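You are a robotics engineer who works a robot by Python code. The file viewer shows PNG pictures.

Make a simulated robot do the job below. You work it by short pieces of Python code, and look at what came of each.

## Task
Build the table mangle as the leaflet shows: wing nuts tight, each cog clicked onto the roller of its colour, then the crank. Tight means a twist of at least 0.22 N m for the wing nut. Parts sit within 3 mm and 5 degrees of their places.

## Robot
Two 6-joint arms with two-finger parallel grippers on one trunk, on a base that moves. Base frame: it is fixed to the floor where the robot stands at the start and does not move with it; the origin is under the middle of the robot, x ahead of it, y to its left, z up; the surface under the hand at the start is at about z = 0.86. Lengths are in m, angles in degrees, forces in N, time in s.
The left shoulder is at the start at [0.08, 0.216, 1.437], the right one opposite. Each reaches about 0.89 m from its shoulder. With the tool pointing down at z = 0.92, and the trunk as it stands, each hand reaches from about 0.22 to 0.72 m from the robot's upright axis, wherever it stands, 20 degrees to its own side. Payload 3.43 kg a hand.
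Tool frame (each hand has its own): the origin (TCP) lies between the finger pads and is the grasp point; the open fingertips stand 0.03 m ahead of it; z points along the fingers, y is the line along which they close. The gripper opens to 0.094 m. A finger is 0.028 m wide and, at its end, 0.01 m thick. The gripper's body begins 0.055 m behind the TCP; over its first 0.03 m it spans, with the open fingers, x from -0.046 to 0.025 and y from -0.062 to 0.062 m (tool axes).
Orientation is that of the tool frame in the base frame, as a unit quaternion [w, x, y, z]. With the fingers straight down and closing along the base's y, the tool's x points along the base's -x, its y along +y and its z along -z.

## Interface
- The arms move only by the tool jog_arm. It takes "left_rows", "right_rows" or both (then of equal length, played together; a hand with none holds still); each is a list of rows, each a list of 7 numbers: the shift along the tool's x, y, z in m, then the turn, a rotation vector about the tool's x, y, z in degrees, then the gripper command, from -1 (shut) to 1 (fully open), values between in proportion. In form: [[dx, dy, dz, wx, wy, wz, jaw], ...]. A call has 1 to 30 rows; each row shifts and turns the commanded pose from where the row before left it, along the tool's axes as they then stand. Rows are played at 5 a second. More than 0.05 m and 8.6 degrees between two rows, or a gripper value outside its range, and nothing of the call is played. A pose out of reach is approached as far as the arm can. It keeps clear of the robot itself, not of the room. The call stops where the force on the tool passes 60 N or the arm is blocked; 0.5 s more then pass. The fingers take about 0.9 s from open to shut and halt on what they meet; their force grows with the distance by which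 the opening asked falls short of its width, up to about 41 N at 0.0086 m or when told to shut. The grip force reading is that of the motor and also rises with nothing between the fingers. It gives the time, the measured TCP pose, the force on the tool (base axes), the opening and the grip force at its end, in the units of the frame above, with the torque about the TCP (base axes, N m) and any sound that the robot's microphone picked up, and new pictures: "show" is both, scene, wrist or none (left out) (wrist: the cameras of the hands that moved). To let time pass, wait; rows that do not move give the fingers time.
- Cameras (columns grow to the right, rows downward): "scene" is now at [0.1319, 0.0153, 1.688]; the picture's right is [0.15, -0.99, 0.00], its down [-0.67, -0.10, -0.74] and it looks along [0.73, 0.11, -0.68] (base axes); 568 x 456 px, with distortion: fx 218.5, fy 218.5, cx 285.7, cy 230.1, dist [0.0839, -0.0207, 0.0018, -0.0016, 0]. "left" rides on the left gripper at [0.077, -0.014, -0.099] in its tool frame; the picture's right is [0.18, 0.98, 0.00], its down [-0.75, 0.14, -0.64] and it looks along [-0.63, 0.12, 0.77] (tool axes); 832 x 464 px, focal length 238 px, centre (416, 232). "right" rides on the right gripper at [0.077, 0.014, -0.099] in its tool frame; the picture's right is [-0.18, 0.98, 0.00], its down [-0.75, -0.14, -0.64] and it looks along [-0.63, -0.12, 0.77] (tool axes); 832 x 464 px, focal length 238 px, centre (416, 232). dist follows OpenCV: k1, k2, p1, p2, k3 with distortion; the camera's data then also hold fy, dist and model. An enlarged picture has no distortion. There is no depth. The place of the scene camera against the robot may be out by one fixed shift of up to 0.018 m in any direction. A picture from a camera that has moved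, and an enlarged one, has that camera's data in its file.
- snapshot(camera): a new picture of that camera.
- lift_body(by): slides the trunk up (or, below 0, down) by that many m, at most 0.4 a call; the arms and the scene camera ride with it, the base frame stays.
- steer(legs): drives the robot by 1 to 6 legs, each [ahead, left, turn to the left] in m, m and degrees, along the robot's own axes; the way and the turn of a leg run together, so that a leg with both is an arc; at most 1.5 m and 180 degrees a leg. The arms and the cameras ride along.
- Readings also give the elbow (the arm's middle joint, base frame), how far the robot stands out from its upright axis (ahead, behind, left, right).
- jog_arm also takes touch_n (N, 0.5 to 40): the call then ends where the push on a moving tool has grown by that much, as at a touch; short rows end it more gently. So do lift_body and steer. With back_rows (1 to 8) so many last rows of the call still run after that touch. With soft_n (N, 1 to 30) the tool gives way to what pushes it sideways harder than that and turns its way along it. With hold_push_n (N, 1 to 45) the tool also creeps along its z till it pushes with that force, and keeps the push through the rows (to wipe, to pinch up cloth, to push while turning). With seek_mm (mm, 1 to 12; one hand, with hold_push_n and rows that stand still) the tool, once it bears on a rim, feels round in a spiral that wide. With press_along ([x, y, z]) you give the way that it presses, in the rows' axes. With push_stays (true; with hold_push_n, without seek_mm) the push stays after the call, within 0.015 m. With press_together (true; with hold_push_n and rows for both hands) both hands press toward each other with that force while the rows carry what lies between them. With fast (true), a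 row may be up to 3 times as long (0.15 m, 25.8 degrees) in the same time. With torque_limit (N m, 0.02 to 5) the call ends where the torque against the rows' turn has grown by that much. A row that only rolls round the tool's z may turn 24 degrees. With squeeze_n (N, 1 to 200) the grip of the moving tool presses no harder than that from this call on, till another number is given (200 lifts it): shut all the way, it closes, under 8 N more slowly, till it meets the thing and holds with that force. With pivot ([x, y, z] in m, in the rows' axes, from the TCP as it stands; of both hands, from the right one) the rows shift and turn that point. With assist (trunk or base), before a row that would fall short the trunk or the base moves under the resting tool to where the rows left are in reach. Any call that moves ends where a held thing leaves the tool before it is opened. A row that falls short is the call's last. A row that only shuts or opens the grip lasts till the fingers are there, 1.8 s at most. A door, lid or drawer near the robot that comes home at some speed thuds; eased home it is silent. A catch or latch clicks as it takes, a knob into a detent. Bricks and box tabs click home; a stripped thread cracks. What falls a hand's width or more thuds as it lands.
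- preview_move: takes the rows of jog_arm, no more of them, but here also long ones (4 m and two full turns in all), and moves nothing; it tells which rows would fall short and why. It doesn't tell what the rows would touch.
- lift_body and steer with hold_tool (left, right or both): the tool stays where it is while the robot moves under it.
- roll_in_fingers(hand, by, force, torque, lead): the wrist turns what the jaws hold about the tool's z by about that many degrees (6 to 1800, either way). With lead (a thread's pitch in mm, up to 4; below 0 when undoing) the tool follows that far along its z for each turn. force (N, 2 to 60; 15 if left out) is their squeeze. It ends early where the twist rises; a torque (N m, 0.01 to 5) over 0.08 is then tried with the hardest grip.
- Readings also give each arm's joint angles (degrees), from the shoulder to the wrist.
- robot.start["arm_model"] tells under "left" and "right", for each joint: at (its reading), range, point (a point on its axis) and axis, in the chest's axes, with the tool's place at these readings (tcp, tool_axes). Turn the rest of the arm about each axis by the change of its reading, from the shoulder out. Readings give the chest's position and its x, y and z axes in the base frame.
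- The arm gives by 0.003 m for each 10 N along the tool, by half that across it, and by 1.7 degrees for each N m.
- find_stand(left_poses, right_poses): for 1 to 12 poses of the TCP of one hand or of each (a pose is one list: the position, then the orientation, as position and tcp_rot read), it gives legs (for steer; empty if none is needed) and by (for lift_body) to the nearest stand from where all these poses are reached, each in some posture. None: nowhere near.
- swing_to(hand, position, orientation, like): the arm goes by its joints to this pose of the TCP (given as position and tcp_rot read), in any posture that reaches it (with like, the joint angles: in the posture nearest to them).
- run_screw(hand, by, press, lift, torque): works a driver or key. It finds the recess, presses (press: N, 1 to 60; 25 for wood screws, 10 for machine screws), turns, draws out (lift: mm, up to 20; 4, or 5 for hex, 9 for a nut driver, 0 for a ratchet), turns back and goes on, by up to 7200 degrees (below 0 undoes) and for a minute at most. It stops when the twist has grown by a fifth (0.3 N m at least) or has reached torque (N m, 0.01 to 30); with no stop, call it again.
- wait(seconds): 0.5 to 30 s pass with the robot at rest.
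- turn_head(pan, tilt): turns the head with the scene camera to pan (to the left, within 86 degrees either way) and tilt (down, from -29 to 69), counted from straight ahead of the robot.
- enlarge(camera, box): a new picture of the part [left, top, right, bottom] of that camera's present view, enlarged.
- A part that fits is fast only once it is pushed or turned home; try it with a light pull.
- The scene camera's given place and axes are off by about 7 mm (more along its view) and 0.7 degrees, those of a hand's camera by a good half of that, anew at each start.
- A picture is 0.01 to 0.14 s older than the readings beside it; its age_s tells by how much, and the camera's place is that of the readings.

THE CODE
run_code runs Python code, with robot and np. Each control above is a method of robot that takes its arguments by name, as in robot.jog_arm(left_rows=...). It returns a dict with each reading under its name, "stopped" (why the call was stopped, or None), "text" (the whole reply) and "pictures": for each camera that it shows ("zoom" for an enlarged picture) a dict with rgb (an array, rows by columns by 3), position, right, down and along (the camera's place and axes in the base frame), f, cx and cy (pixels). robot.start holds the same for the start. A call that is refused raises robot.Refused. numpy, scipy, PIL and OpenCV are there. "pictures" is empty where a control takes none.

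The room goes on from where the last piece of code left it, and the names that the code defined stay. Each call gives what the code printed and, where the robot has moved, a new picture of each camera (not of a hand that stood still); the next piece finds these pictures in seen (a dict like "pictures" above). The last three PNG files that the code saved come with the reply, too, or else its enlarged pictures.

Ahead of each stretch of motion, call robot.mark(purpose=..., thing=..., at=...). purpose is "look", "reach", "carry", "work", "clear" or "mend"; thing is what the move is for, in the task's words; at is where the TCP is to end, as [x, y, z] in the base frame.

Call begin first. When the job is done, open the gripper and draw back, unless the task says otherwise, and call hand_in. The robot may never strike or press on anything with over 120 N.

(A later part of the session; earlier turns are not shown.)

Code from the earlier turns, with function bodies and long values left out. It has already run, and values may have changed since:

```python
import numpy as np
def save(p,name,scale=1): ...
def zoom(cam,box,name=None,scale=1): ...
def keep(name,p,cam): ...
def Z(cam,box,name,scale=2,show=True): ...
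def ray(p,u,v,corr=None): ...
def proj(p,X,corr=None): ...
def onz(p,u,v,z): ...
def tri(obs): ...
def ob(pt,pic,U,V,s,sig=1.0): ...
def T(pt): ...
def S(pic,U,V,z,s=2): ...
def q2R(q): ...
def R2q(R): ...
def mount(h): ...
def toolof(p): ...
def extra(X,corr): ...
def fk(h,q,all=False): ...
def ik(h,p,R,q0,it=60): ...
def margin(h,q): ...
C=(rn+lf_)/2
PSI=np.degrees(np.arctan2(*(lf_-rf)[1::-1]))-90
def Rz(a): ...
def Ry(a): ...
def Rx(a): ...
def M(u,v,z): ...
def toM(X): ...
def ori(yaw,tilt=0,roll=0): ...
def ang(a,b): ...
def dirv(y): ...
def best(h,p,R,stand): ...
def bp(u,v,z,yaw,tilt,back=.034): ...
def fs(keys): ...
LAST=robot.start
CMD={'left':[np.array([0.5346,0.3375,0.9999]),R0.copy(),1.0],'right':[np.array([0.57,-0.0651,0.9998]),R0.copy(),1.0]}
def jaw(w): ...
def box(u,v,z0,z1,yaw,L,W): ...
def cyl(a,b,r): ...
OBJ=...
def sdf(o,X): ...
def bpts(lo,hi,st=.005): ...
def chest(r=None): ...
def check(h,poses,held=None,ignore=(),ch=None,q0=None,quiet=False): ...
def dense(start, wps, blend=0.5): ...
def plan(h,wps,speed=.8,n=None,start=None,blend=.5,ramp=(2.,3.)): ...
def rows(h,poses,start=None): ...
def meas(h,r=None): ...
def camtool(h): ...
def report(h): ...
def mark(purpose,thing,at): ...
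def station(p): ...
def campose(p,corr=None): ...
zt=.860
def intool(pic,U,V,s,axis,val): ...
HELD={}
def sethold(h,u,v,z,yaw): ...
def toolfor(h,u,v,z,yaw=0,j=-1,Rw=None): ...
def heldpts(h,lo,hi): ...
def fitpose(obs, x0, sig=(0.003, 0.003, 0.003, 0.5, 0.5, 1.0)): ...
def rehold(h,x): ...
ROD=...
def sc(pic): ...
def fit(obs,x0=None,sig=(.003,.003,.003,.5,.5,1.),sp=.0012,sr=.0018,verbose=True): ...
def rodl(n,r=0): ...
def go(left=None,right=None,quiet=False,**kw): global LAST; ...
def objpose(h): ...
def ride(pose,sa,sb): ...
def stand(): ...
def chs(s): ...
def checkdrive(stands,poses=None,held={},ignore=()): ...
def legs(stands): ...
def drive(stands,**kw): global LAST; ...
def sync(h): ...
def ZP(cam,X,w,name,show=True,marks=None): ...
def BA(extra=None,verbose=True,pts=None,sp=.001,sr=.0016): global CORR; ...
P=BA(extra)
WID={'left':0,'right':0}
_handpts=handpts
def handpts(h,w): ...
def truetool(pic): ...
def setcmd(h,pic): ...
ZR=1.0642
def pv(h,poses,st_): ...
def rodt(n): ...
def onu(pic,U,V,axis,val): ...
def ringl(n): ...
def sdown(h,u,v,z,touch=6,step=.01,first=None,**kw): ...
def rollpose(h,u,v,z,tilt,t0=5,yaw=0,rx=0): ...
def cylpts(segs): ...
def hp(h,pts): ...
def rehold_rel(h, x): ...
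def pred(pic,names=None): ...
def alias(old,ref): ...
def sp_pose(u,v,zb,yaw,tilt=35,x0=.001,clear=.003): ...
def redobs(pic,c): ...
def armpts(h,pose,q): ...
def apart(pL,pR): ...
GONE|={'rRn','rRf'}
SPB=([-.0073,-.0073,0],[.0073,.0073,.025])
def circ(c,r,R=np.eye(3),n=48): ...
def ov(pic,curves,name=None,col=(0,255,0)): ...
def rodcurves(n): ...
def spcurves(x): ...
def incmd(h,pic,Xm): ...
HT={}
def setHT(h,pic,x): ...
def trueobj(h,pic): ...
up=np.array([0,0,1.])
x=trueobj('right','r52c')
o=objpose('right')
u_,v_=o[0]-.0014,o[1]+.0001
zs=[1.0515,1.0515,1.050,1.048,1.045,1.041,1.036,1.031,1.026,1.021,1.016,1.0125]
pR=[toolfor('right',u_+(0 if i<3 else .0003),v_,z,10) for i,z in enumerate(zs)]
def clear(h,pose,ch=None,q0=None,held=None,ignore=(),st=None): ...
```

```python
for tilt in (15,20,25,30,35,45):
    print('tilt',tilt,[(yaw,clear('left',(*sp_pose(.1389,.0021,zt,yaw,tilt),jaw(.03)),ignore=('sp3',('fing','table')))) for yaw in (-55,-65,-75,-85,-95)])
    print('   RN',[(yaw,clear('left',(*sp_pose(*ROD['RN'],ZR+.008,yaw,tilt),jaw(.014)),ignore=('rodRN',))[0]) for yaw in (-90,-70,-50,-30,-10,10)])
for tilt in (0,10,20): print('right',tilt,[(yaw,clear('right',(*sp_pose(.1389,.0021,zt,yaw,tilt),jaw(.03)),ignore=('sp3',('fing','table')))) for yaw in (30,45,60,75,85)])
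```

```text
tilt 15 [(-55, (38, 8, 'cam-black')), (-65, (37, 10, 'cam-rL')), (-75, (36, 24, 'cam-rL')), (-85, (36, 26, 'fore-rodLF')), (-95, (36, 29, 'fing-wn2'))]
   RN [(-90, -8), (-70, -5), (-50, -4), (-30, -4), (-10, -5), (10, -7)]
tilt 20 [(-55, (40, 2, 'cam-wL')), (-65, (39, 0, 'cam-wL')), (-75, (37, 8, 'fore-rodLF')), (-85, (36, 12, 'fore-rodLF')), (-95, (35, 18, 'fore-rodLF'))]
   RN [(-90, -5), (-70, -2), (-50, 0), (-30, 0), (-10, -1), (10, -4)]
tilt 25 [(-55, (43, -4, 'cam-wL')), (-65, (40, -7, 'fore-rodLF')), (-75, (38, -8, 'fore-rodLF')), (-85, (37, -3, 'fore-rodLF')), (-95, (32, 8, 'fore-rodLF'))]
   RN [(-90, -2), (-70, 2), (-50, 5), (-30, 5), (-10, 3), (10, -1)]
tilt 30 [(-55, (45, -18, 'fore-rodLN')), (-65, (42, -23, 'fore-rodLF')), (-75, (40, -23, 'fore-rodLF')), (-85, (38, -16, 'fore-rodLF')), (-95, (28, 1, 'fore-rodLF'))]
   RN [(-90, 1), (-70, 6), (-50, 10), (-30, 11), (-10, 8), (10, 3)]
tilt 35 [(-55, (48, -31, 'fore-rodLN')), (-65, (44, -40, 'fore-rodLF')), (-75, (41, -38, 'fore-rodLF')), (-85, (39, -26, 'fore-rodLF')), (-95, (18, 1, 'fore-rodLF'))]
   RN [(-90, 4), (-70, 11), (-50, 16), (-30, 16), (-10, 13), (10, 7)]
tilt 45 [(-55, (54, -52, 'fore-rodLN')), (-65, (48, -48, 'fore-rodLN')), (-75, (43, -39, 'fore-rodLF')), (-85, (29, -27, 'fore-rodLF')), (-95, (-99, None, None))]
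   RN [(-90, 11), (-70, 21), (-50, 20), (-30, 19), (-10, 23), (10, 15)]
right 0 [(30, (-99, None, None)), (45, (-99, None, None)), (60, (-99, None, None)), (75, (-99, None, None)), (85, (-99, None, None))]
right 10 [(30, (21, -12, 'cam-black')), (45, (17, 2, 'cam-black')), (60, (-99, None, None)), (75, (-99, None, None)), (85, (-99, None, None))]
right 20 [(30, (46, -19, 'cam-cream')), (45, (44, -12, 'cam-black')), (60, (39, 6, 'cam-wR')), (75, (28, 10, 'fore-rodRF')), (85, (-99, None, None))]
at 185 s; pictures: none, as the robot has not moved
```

```python
am=robot.start['arm_model']['right']
print([(j['range']) for j in am['joints']] if 'joints' in am else am)
print([l for l in LAST['text'].split('\n') if 'allow' in l or 'trunk' in l or 'stands' in l])
for st in [(-.50,-.07,0,.07),(-.55,-.07,0,.07),(-.6,-.07,0,.07)]:
    for tilt in (0,15,20):
        print(st,tilt,'RN left',[(yaw,clear('left',(*sp_pose(*ROD['RN'],ZR+.008,yaw,tilt),jaw(.014)),ignore=('rodRN',),st=st)[0]) for yaw in (-50,-30,-10)],'right',[(yaw,clear('right',(*sp_pose(*ROD['RN'],ZR+.008,yaw,tilt),jaw(.014)),ignore=('rodRN',),st=st)[0]) for yaw in (10,30)])
st=(-.50,-.07,0,.07)
for tilt in (15,20,25,30):
    print('tilt',tilt,[(yaw,clear('left',(*sp_pose(.1389,.0021,zt,yaw,tilt),jaw(.03)),ignore=('sp3',('fing','table')),st=st)) for yaw in (-65,-75,-85,-95)])
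    print('  right',[(yaw,clear('right',(*sp_pose(.1389,.0021,zt,yaw,tilt),jaw(.03)),ignore=('sp3',('fing','table')),st=st)) for yaw in (55,65,75)])
```

```text
{'at': [-17.08, 27.71, 0.0, 81.86, 0.0, -109.56, 17.07], 'range': [[-107.0, 107.0], [-66.0, 124.0], [0.0, 0.0], [2.0, 147.0], [-164.0, 164.0], [-115.0, 115.0], [-172.0, 172.0]], 'point': [[0.0796, -0.2157, 0.1021], [0.0796, -0.2157, 0.0002], [0.128, -0.2009, -0.096], [0.2721, -0.1566, -0.3034], [0.3755, -0.1248, -0.3042], [0.57, -0.0651, -0.2319], [0.57, -0.0651, -0.3019]], 'axis': [[0.0003, 0.0001, -1.0], [0.2937, -0.9559, 0.0], [0.0, 0.0, 0.0], [0.2937, -0.9559, 0.0], [0.9007, 0.2767, 0.3351], [0.2936, -0.9559, 0.0], [0.0003, 0.0001, -1.0]], 'slides': [False, False, False, False, False, False, False], 'tcp': [0.57, -0.0651, -0.4369], 'tool_axes': [[-1.0, -0.0001, -0.0003], [-0.0001, 1.0, 0.0001], [0.0003, 0.0001, -1.0]]}
["right joints allow a turn about the tool's z of: [160.0, -180.0]", 'trunk travel left (down, up): [-0.767, 0.073]', 'stands out: [0.547, 0.378, 0.468, 0.353]']
(-0.5, -0.07, 0, 0.07) 0 RN left [(-50, -3), (-30, -3), (-10, -3)] right [(10, -8), (30, -8)]
(-0.5, -0.07, 0, 0.07) 15 RN left [(-50, 7), (-30, 8), (-10, 7)] right [(10, 4), (30, 4)]
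(-0.5, -0.07, 0, 0.07) 20 RN left [(-50, 12), (-30, 12), (-10, 11)] right [(10, 9), (30, 9)]
(-0.55, -0.07, 0, 0.07) 0 RN left [(-50, 1), (-30, 1), (-10, 1)] right [(10, -5), (30, -5)]
(-0.55, -0.07, 0, 0.07) 15 RN left [(-50, 10), (-30, 11), (-10, 10)] right [(10, 6), (30, 6)]
(-0.55, -0.07, 0, 0.07) 20 RN left [(-50, 14), (-30, 15), (-10, 14)] right [(10, 11), (30, 11)]
(-0.6, -0.07, 0, 0.07) 0 RN left [(-50, 7), (-30, 7), (-10, 7)] right [(10, 0), (30, 0)]
(-0.6, -0.07, 0, 0.07) 15 RN left [(-50, 14), (-30, 15), (-10, 14)] right [(10, 10), (30, 9)]
(-0.6, -0.07, 0, 0.07) 20 RN left [(-50, 18), (-30, 19), (-10, 18)] right [(10, 14), (30, 14)]
tilt 15 [(-65, (21, 10, 'cam-rL')), (-75, (-99, None, None)), (-85, (-99, None, None)), (-95, (-99, None, None))]
  right [(55, (-99, None, None)), (65, (-99, None, None)), (75, (-99, None, None))]
tilt 20 [(-65, (29, 0, 'cam-wL')), (-75, (-99, None, None)), (-85, (-99, None, None)), (-95, (-99, None, None))]
  right [(55, (-99, None, None)), (65, (-99, None, None)), (75, (-99, None, None))]
tilt 25 [(-65, (32, -6, 'cam-wL')), (-75, (-99, None, None)), (-85, (-99, None, None)), (-95, (-99, None, None))]
  right [(55, (-99, None, None)), (65, (-99, None, None)), (75, (-99, None, None))]
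tilt 30 [(-65, (33, -12, 'fore-rodLF')), (-75, (-99, None, None)), (-85, (-99, None, None)), (-95, (-99, None, None))]
  right [(55, (15, -8, 'fore-rodRF')), (65, (-99, None, None)), (75, (-99, None, None))]
at 185 s; pictures: none, as the robot has not moved
```

```python
def bar_pose(u,v,zb,yaw,tilt,clear=.002):
    R=ori(yaw,tilt); s=np.sin(np.radians(tilt)); x0=.004 if tilt>5 else 0
    c=M(u,v,zb+clear+(.014-x0)*s); return c-R@np.array([x0,0,.03]),R
bc=np.mean([toM(P['bar%d'%i]) for i in (1,2,3,4)],0); print(bc)
for tilt in (0,10,15,20,30):
    print(tilt,'pick',clear('right',(*bar_pose(*bc[:2],zt,0,tilt),jaw(.055)),ignore=('bar',('fing','table'))),
      [(st[0],clear('right',(*bar_pose(0,0,ZR+.008,90,tilt),jaw(.035)),st=st)[0],clear('right',(*bar_pose(0,0,1.035,90,tilt),jaw(.05)),st=st)) for st in [(-.5,-.07,0,.07),(-.55,-.07,0,.07)]])
ZP('scene',M(.05,-.40,.87),150,'s54')
```

```text
[ 0.0567 -0.3988  0.8741]
0 pick (22, 51, 'body-shoes') [(-0.5, 0, (5, 35, 'fing-black')), (-0.55, 5, (10, 35, 'fing-black'))]
10 pick (29, 52, 'body-shoes') [(-0.5, 3, (9, 35, 'fing-black')), (-0.55, 7, (13, 35, 'fing-black'))]
15 pick (33, 52, 'body-shoes') [(-0.5, 5, (11, 35, 'fing-black')), (-0.55, 9, (15, 35, 'fing-black'))]
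20 pick (37, 53, 'body-shoes') [(-0.5, 7, (13, 35, 'fing-black')), (-0.55, 11, (16, 35, 'fing-black'))]
30 pick (48, 55, 'cam-table') [(-0.5, 12, (18, 25, 'cam-rodRN')), (-0.55, 15, (20, 25, 'cam-rodRN'))]
at 185 s; pictures: s54.png
```

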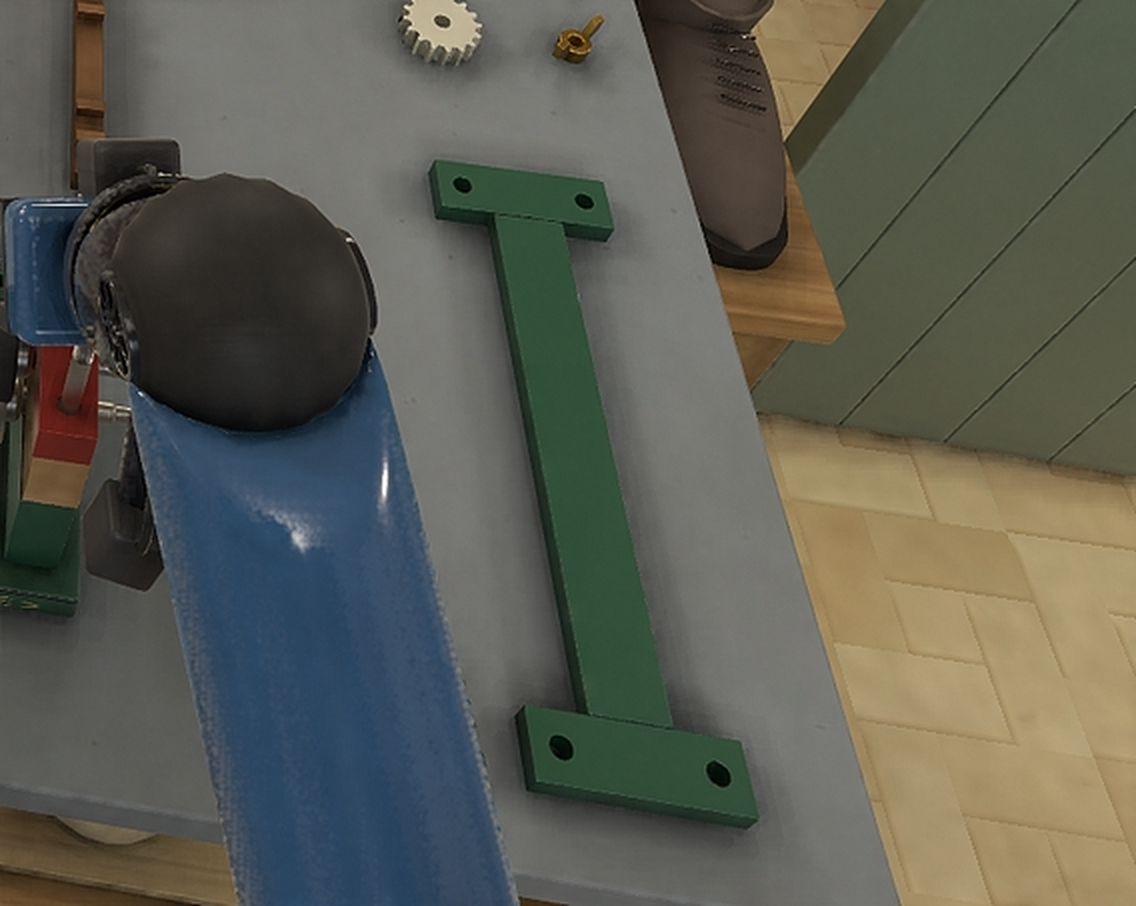

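```python
HT['left']=(np.array([.0072,.0002,.0385]),ori(0,35).T@Rz(PSI)); HELD['left']=(HT['left'][0].copy(),HT['left'][1].copy()); WID['left']=.014; WID['right']=0
del OBJ['sp1']; GONE.add('spL1') if isinstance(GONE,set) else GONE.append('spL1')
p,R,_=CMD['right']
gb,Rb_=bar_pose(*bc[:2],zt,0,25); preb=gb-Rb_[:,2]*.012+up*.025
rel=[(p,R,jaw(.022)),(p,R,jaw(.032)),(p,R,jaw(.032))]
pR=rel+plan('right',[(p+up*.065,R,jaw(.034),.3),(M(.02,-.28,1.10),ori(4,32),jaw(.05)),(preb+up*.04,Rb_,jaw(.058)),(preb,Rb_,jaw(.058))],start=rel[-1],speed=.7)
o=objpose('left')
pL=plan('left',[toolfor('left',o[0]+.003,o[1]-.005,.93,28),toolfor('left',-.025,.24,1.07,-5),toolfor('left',-.031,.148,ZR+.018,-25),toolfor('left',*ROD['LN'],ZR+.007,-25)],n=len(pR))
q=check('left',pL,heldpts('left',*SPB)); check('left',[toolfor('left',*ROD['LN'],z,-25) for z in np.linspace(1.07,1.012,7)],q0=q); check('right',pR)
print(robot.preview_move(left_rows=rows('left',pL),right_rows=rows('right',pR))['text'][:400])
```

```text
left rows 17 min margin (8, 14, [13.0, -1.0, 0.0, 138.0, 21.0, -107.0, -25.0]) end q [11.0, -2.0, 0.0, 138.0, 20.0, -105.0, -25.0] | near: {'held-table': (6, 0), 'held-rodLN': (7, 16), 'fing-table': (10, 0), 'fing-rodLN': (13, 16)}
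left rows 7 min margin (9, 0, [11.0, -2.0, 0.0, 138.0, 20.0, -105.0, -25.0]) end q [11.0, -8.0, 0.0, 131.0, 20.0, -93.0, -29.0] | near: {'fing-rodLN': (3, 4), 'fing-rL': (3, 6)}
right rows 17 min margin (14, 7, [-8.0, 6.0, 0.0, 128.0, -1.0, -101.0, 2.0]) end q [17.0, 6.0, 0.0, 97.0, 7.0, -79.0, -16.0] | near: {'fing-sp2': (1, 0), 'fing-rodRF': (4, 0), 'fing-rR': (4, 0), 'fing-rodRN': (9, 0), 'fing-black': (11, 1), 'body-rodRN': (16, 0)}
every row is in reach
at 185 s; pictures: scene
```

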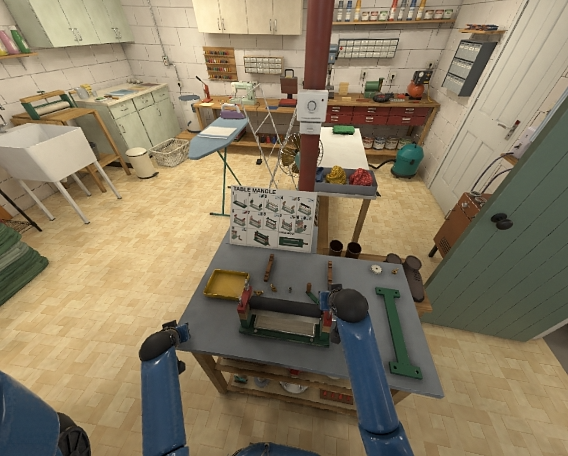

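```python
mark('carry','spring',pL[-1][0])
r=go(left=pL,right=pR)
Z('left',[330,20,570,154],'l55b',1.5); ZP('left',M(*ROD['LN'],1.068),170,'l55'); ZP('scene',M(*ROD['LN'],1.05),70,'s55')
pred('l55b'); pred('l55'); pred('s55')
```

```text
left M [-0.0465  0.1452  1.1061] read-cmd [ 1.   0.9 -1.7] cam-cmd [ 0.6 -1.6 -0.8] rot [ 0.09 -0.14 -0.05] F [0.4, 0.9, 0.1] T [-0.02, 0.02, 0.03] w 0.0139 35.1 q [10.8, -2.0, 0.0, 137.7, 20.3, -105.0, -25.2]
right M [ 0.0462 -0.3998  0.9302] read-cmd [ 3.  -3.7 -1.1] cam-cmd [ 3.5 -1.4 -0.8] rot [0.29 0.19 0.06] F [0.2, -0.3, 1.0] T [-0.01, 0.0, -0.03] w 0.0571 0.0 q [16.9, 6.9, 0.0, 96.2, 7.4, -79.4, -16.8]
t 188.5 chest [0.173, 0.2636, 1.4367]
l55b {'wn1': (654, 400), 'spM': (256, 577), 'boltFL': (480, 270), 'wn2': (466, 502)}
l55 {'spM': (310, 37), 'rodLFt': (770, 581), 'rodLNt': (627, 297), 'rLc': (905, 241)}
s55 {'wn1': (864, 351), 'boltFL': (931, 543), 'rodLFt': (657, 148), 'rodLNt': (565, 424), 'wn2': (1115, 291), 'rLc': (650, 237)}
at 188 s; pictures: scene, right, left, l55b.png, l55.png, s55.png
```

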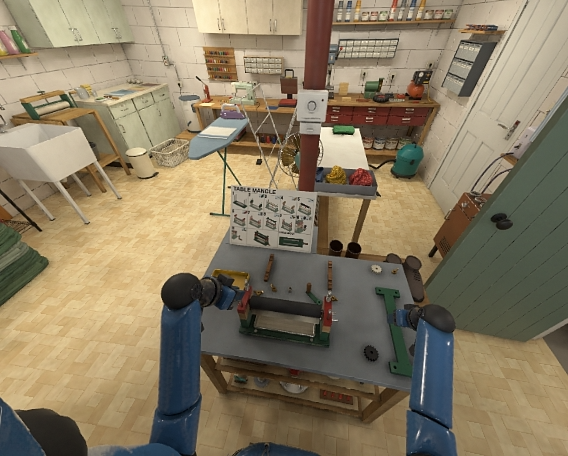

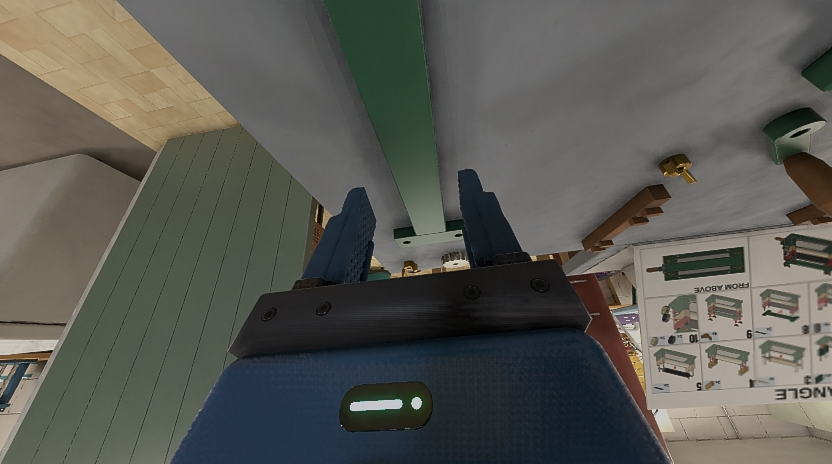

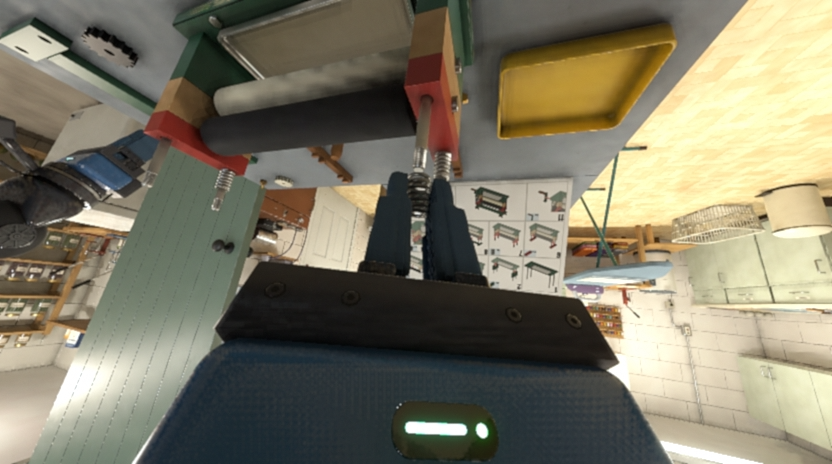

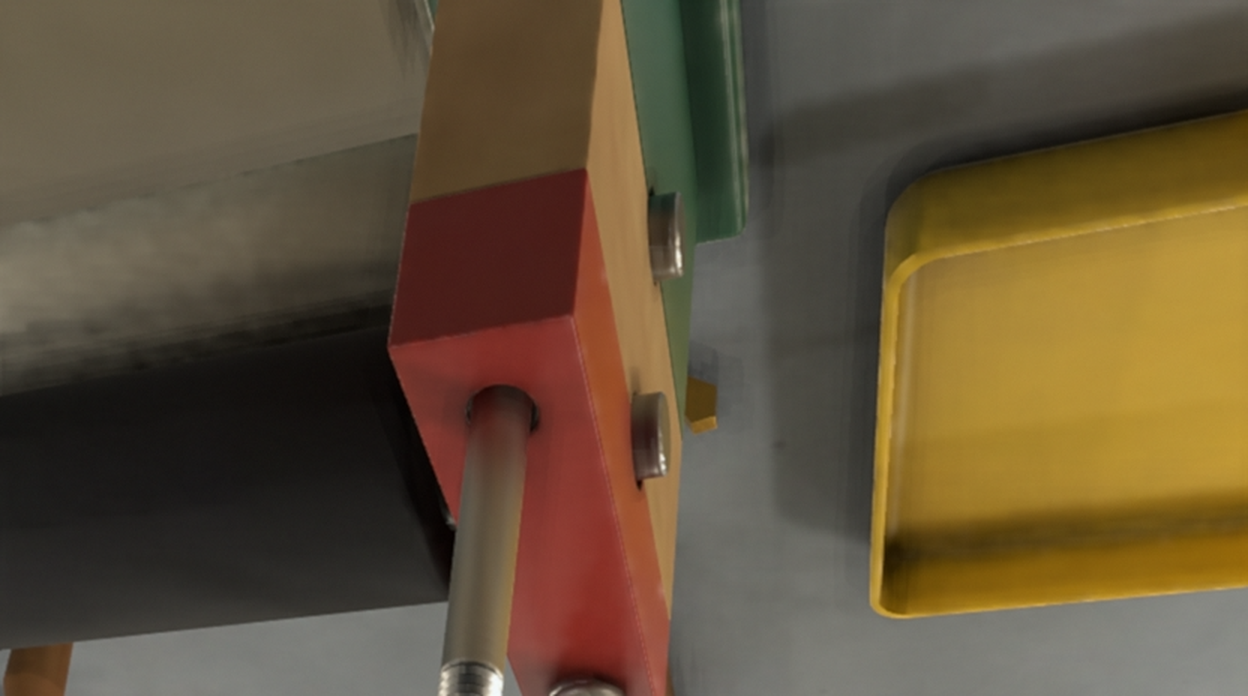

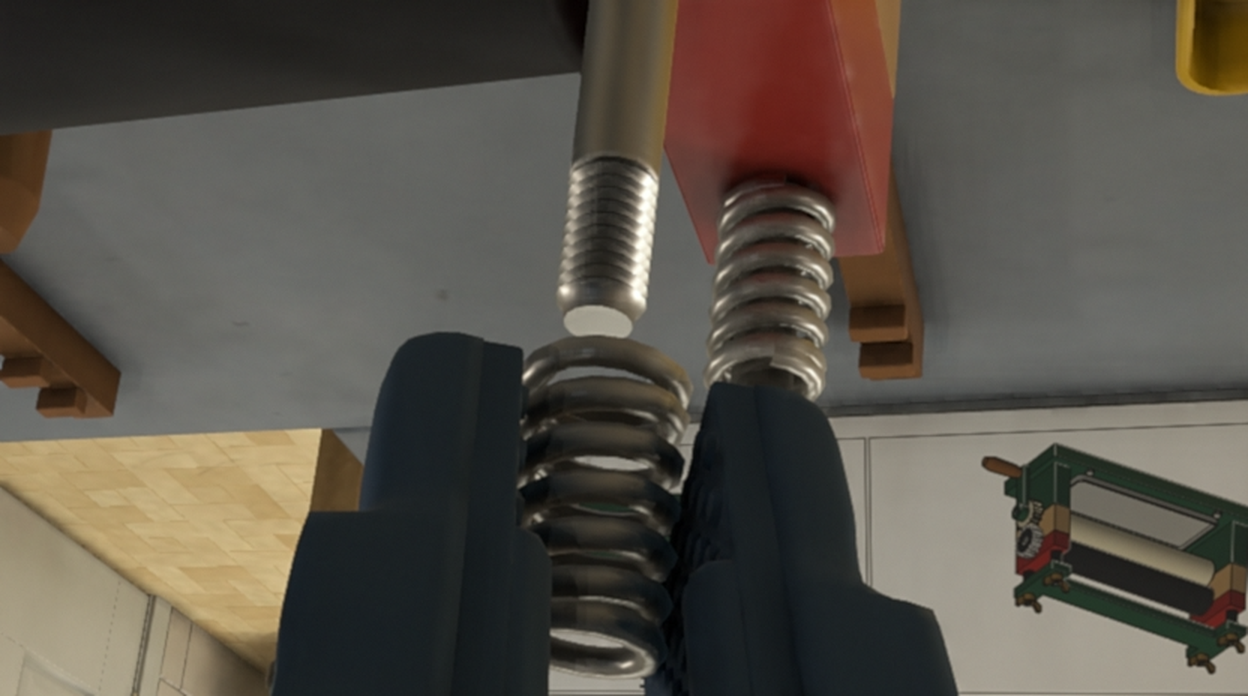

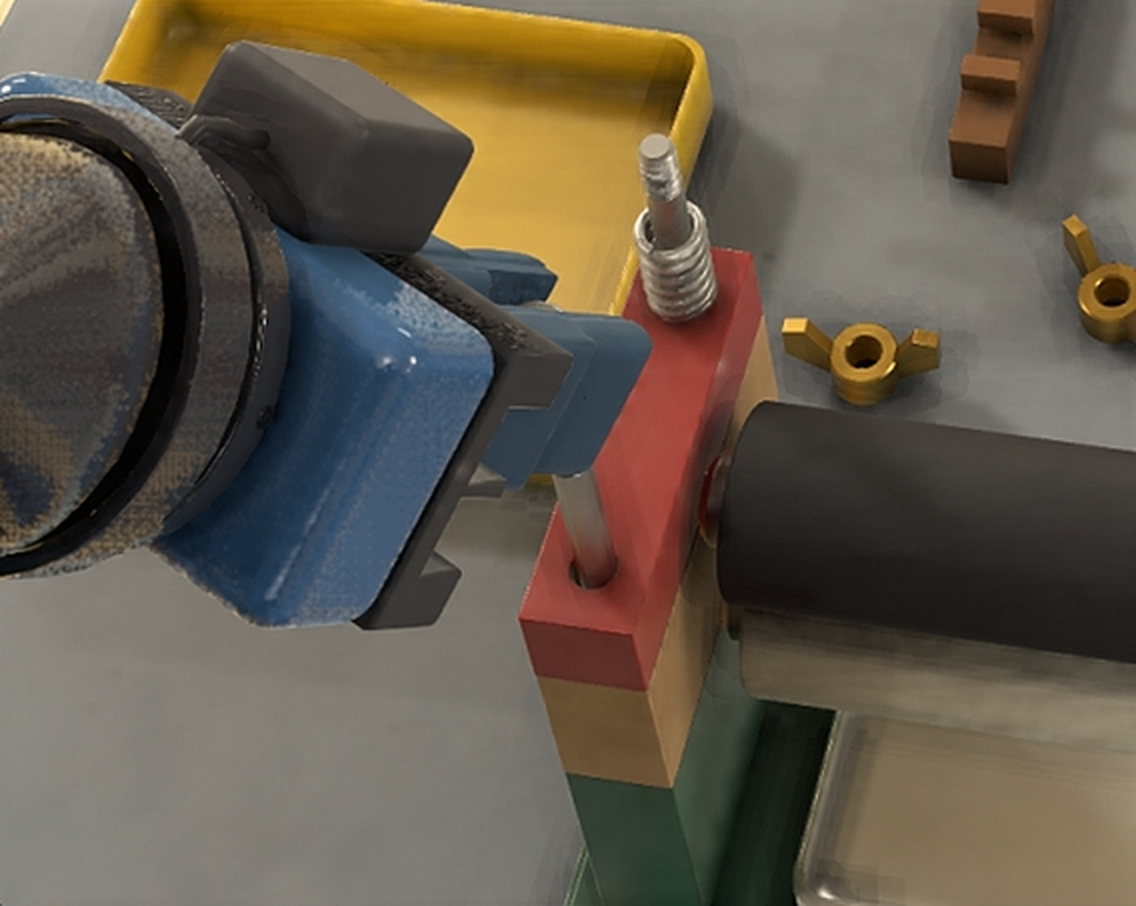

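```python
Z('left',[100,100,320,222],'l55c',1.5); pred('l55c')
Z('right',[290,100,550,245],'r55',1.5); pred('r55')
```

```text
l55c {'crH': (1153, 102), 'rodRFt': (659, 621), 'wn3': (1084, 180), 'bar3': (838, 343), 'bar4': (726, 353), 'cogW': (1045, 473), 'rodRNt': (264, 485), 'wn4': (929, 473), 'barc4': (740, 373), 'barc5': (672, 336), 'rRc': (753, 427), 'rRc2': (826, 421)}
r55 {'bar3': (809, 653), 'bar4': (559, 689), 'barc5': (497, 674)}
at 188 s; pictures: l55c.png, r55.png
```

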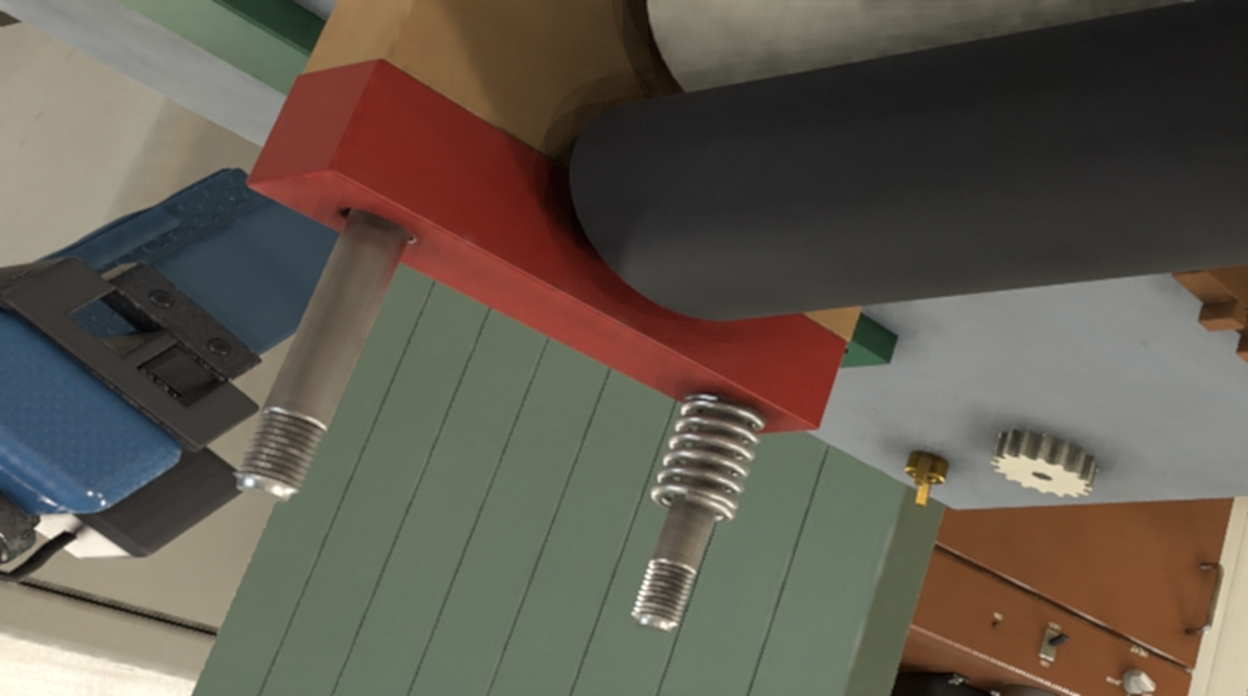

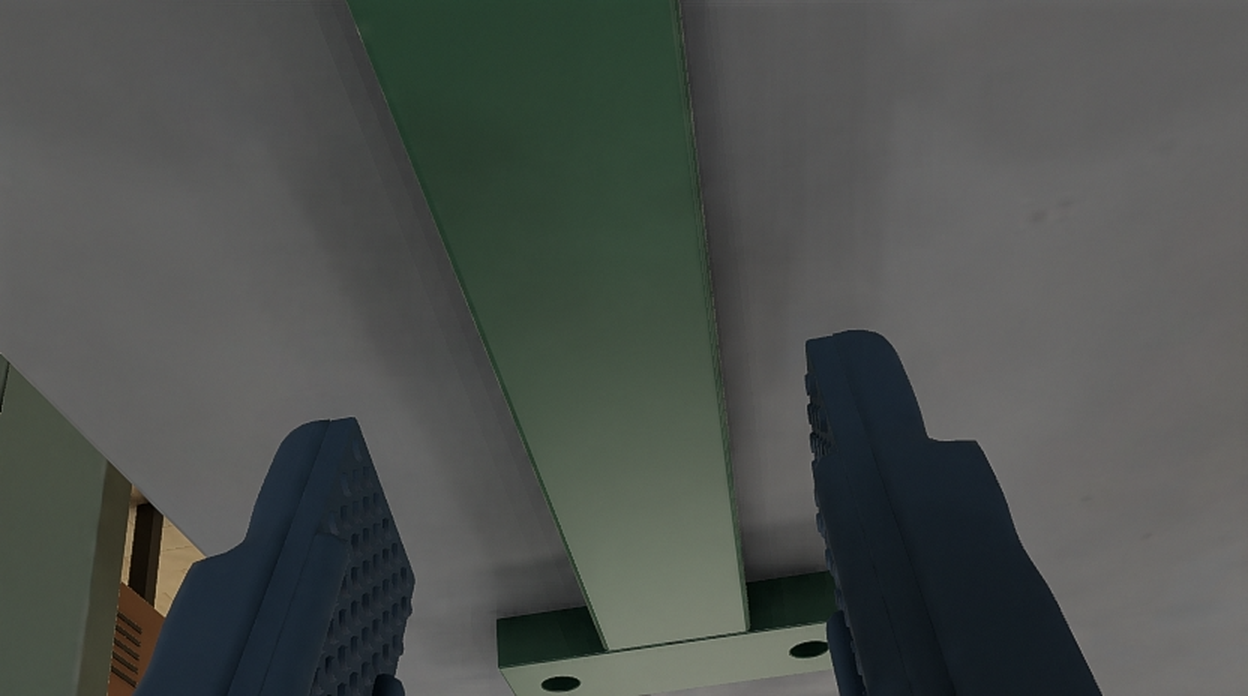

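```python
fit([('P',rodt('LN'),'l55',598,321),('P','rLc','l55',882,252,.3),('P',rodt('RN'),'l55c',262,493,.3),('P',rodt('RF'),'l55c',653,626,.3),('P','rRc2','l55c',819,428,.4),('P','cogW','l55c',1043,476,1.),('P','wn4','l55c',927,476,1.),
     ('L',rodl('LN',.004),'l55',588,5),('L',rodl('LN',.004),'l55',678,5),('L',rodl('LN',.004),'l55b',468,425),('L',rodl('LN',.004),'l55b',530,430),
     ('P',[-.0462,.1524,1.010],'l55b',573,316,.5),('P',[-.0462,.1286,1.010],'l55b',389,347,.5)])
x=trueobj('left','l55'); print(x); ov('l55',rodcurves('LN')+spcurves(x))
fit([('P','bar3','r55',808,650,.3),('P','bar4','r55',561,684,.3)])
E=[incmd('right','r55',onu('r55',*a,2,.874)) for a in ((349,5),(607,651),(680,5),(749,630))]; print(E)
print([onu('r55',*a,2,.874) for a in ((349,5),(607,651),(680,5),(749,630))])
print('wn1',onu('s55',863,351,2,.8707),onu('s55',794,326,2,.883),onu('s55',925,338,2,.883),'wn2',onu('s55',1112,291,2,.8707),onu('s55',1073,226,2,.883))
```

```text
pose [0. 0. 0. 0. 0. 0.] sd [3. 3. 3.] [0.5 0.5 1. ]
 res [ 0.  -0.8 -0.6  0.3  0.3  0.7 -0.  -0.1 -0.2  0.2  0.3 -0.5  0.3 -0.5  0.5  0.3  0.8  0.5  0.3  0.7  0.8  0.4]
  left [-0.7  3.  -0.7] [ 0.05 -0.02 -0.02]
[ -0.0326   0.1415   1.0698   0.2002  -0.055  -25.0738]
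pose [0. 0. 0. 0. 0. 0.] sd [3. 3. 3.] [0.5 0.5 1. ]
 res [-0.8  0.5  0.8 -0.7]
  right [-0.5 -0.2  1.1] [-0.03 -0.03 -0.  ]
[array([ 0.0054, -0.4149,  0.8736]), array([ 0.1779, -0.4153,  0.8741]), array([ 0.0134, -0.3797,  0.8735]), array([ 0.1776, -0.3807,  0.874 ])]
[array([ 0.0085, -0.4159,  0.874 ]), array([ 0.181 , -0.4161,  0.874 ]), array([ 0.0164, -0.3807,  0.874 ]), array([ 0.1806, -0.3815,  0.874 ])]
wn1 [0.1067 0.132  0.8707] [0.1036 0.1482 0.883 ] [0.1055 0.1145 0.883 ] wn2 [0.1341 0.0723 0.8707] [0.1439 0.0842 0.883 ]
at 188 s; pictures: l55_ov.png
```

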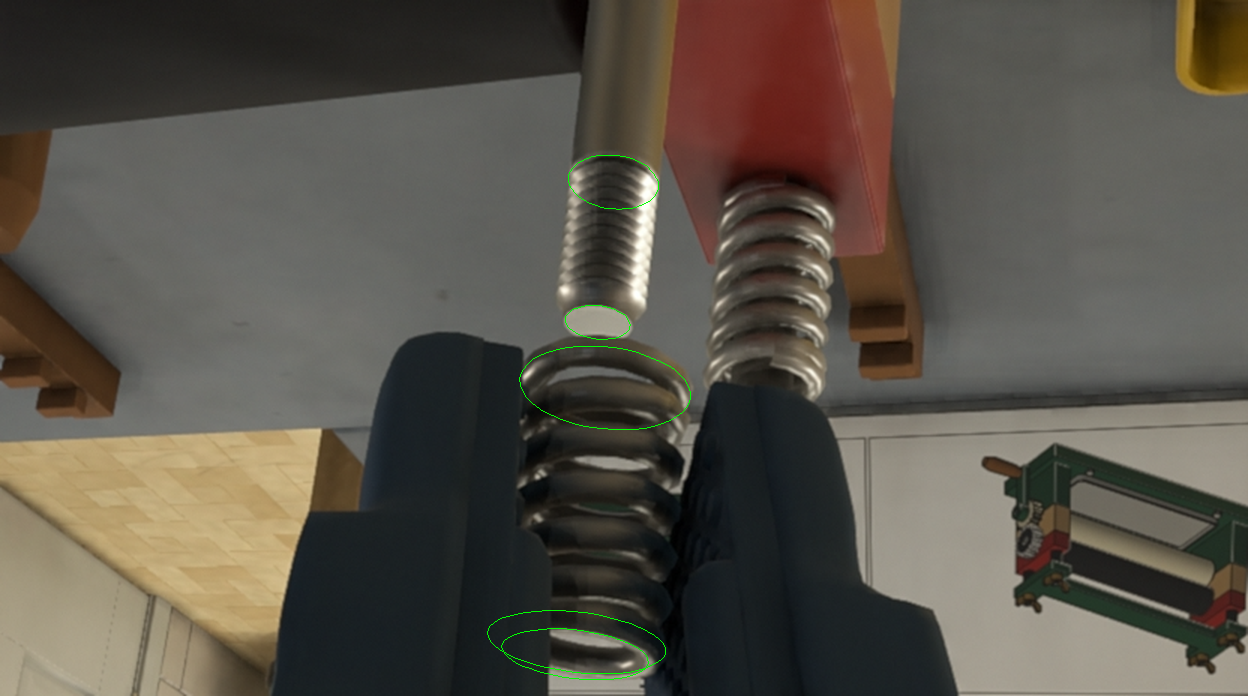

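```python
rehold('left',x)
zs=[1.068,1.065,1.062,1.059,1.056,1.053,1.051,1.049,1.046,1.042,1.037,1.032,1.027,1.022,1.017,1.013]
pL=[toolfor('left',ROD['LN'][0]-.0006,ROD['LN'][1]+.0001,z,-25) for z in zs]
gb,Rb_=bar_pose(.0537,-.3975,zt,-.25,25)
pR=plan('right',[(gb,Rb_,jaw(.056))],n=9)
mark('carry','spring',pL[-1][0])
r=go(left=pL,right=pR,touch_n=5); print(objpose('left'))
ZP('left',M(*ROD['LN'],objpose('left')[2]+.01),220,'l56'); Z('right',[290,130,550,275],'r56',1.5); pred('r56')
```

```text
["stopped in row 10 (left hand): the force on the tool changed by as much as was asked; the commanded pose now lies on the row's line, as far along as the tool got"]
left M [-0.0476  0.1444  1.0882] read-cmd [ 2.  -0.8 -0.3] cam-cmd [-0.1 -1.2  0.3] rot [ 0.26  0.09 -0.08] F [0.5, 0.1, 1.8] T [-0.03, -0.07, 0.03] w 0.0139 35.1 q [10.4, -4.0, 0.0, 135.8, 19.7, -101.7, -26.1]
right M [ 0.0471 -0.3978  0.8974] read-cmd [ 3.4 -1.  -0.8] cam-cmd [ 2.4 -0.5  1.2] rot [0.32 0.29 0.24] F [-0.2, 0.3, 0.2] T [-0.02, 0.03, -0.01] w 0.0562 0.1 q [16.4, 7.0, 0.0, 90.0, 7.4, -73.4, -17.1]
t 191.0 chest [0.173, 0.2637, 1.4366]
[ -0.0331   0.1402   1.0508   0.       0.     -25.    ]
r56 {'bar3': (823, 635), 'bar4': (560, 670), 'barc4': (522, 692), 'barc5': (494, 659)}
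at 191 s; pictures: scene, right, left, l56.png, r56.png
```

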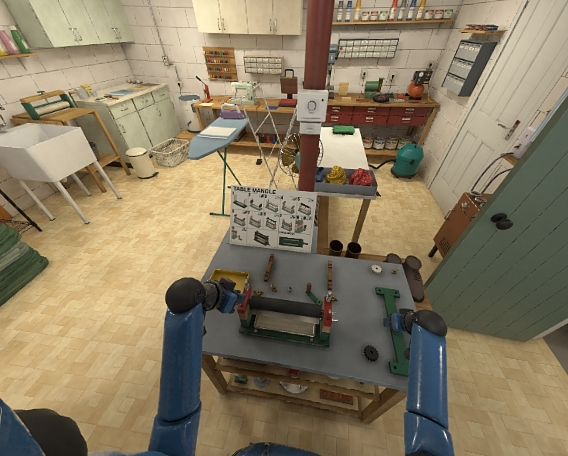

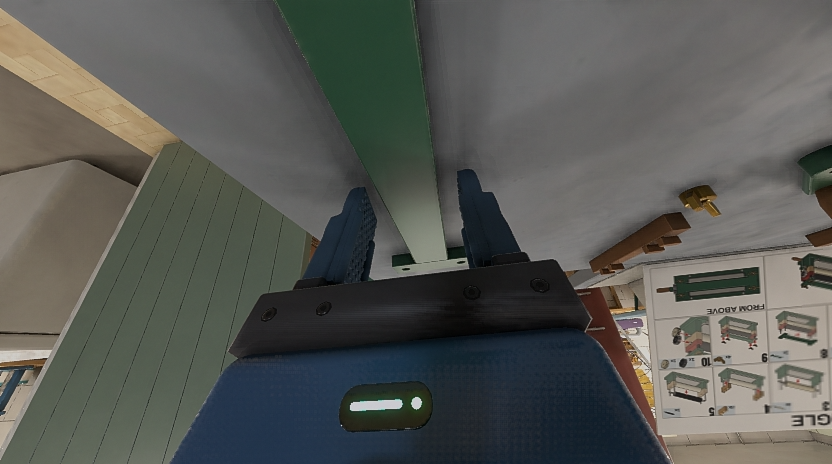

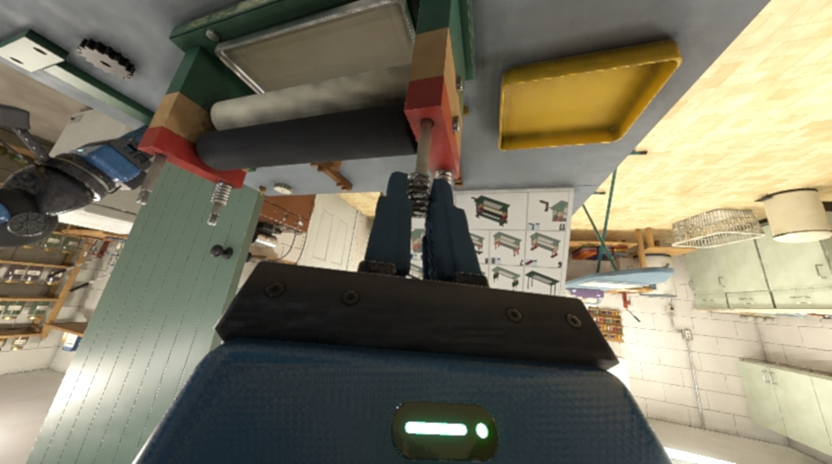

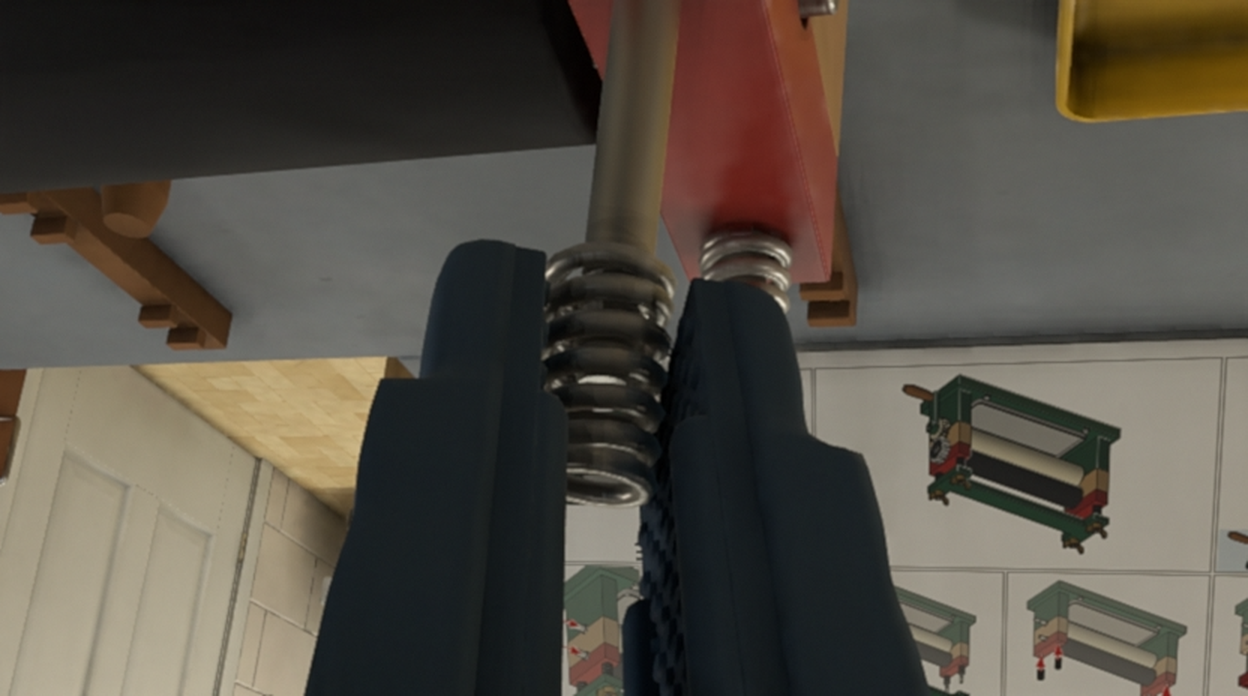

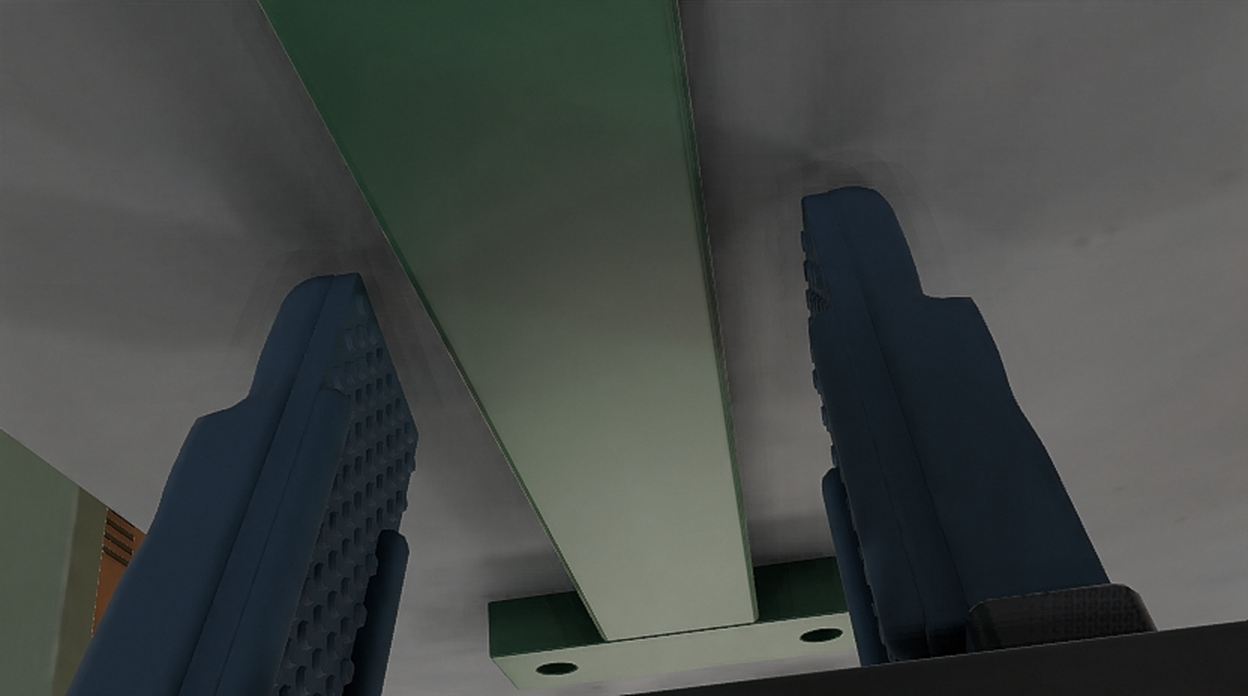

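```python
fit([('P','bar3','r56',821,635,.3),('P','bar4','r56',557,668,.3)],verbose=False)
print([incmd('right','r56',onu('r56',*a,2,.874)) for a in ((262,5),(606,641),(677,5),(758,622))], toM(truetool('r56')[0]), toM(gb))
o=objpose('left'); u_,v_=o[0]+.0004,o[1]+.0012
zs=[1.052,1.052,1.0505,1.0485,1.045,1.041,1.036,1.031,1.026,1.021,1.016,1.0125]
pL=[toolfor('left',u_,v_-(0 if i<4 else .0003),z,-25) for i,z in enumerate(zs)]
pR=[(gb,Rb_,jaw(w)) for w in (.049,.043,.038,.033,.025)]+[(gb,Rb_,-1.)]
r=go(left=pL,right=pR,touch_n=5); print(objpose('left'))
ZP('left',M(*ROD['LN'],objpose('left')[2]+.01),220,'l57'); Z('right',[290,130,550,275],'r57',1.5); pred('r57')
```

```text
[array([-0.0041, -0.4161,  0.8724]), array([ 0.1788, -0.4173,  0.8734]), array([ 0.0046, -0.3809,  0.8723]), array([ 0.1795, -0.3824,  0.8733])] [ 0.0474 -0.3974  0.8976] [ 0.0446 -0.3975  0.8951]
left M [-0.0467  0.144   1.049 ] read-cmd [ 1.7 -2.1  0.4] cam-cmd [ 0.2 -2.5 -0.6] rot [ 0.27  0.16 -0.12] F [-0.3, 0.3, 0.3] T [0.03, 0.01, 0.0] w 0.0139 35.4 q [10.4, -7.5, 0.0, 131.4, 19.3, -94.2, -28.7]
right M [ 0.0496 -0.3978  0.8969] read-cmd [ 4.  -1.3 -0. ] cam-cmd [ 4.9 -0.8  1.8] rot [0.28 0.26 0.28] F [-0.4, -1.3, 0.5] T [-0.01, -0.02, -0.01] w 0.0356 40.6 q [16.4, 7.1, 0.0, 89.8, 7.3, -73.2, -17.1]
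t 194.1 chest [0.1729, 0.2639, 1.4367]
[ -0.0327   0.1411   1.0125   0.       0.     -25.    ]
r57 {'bar3': (823, 634), 'bar4': (557, 669), 'barc4': (519, 691), 'barc5': (491, 658)}
at 194 s; pictures: scene, right, left, l57.png, r57.png
```

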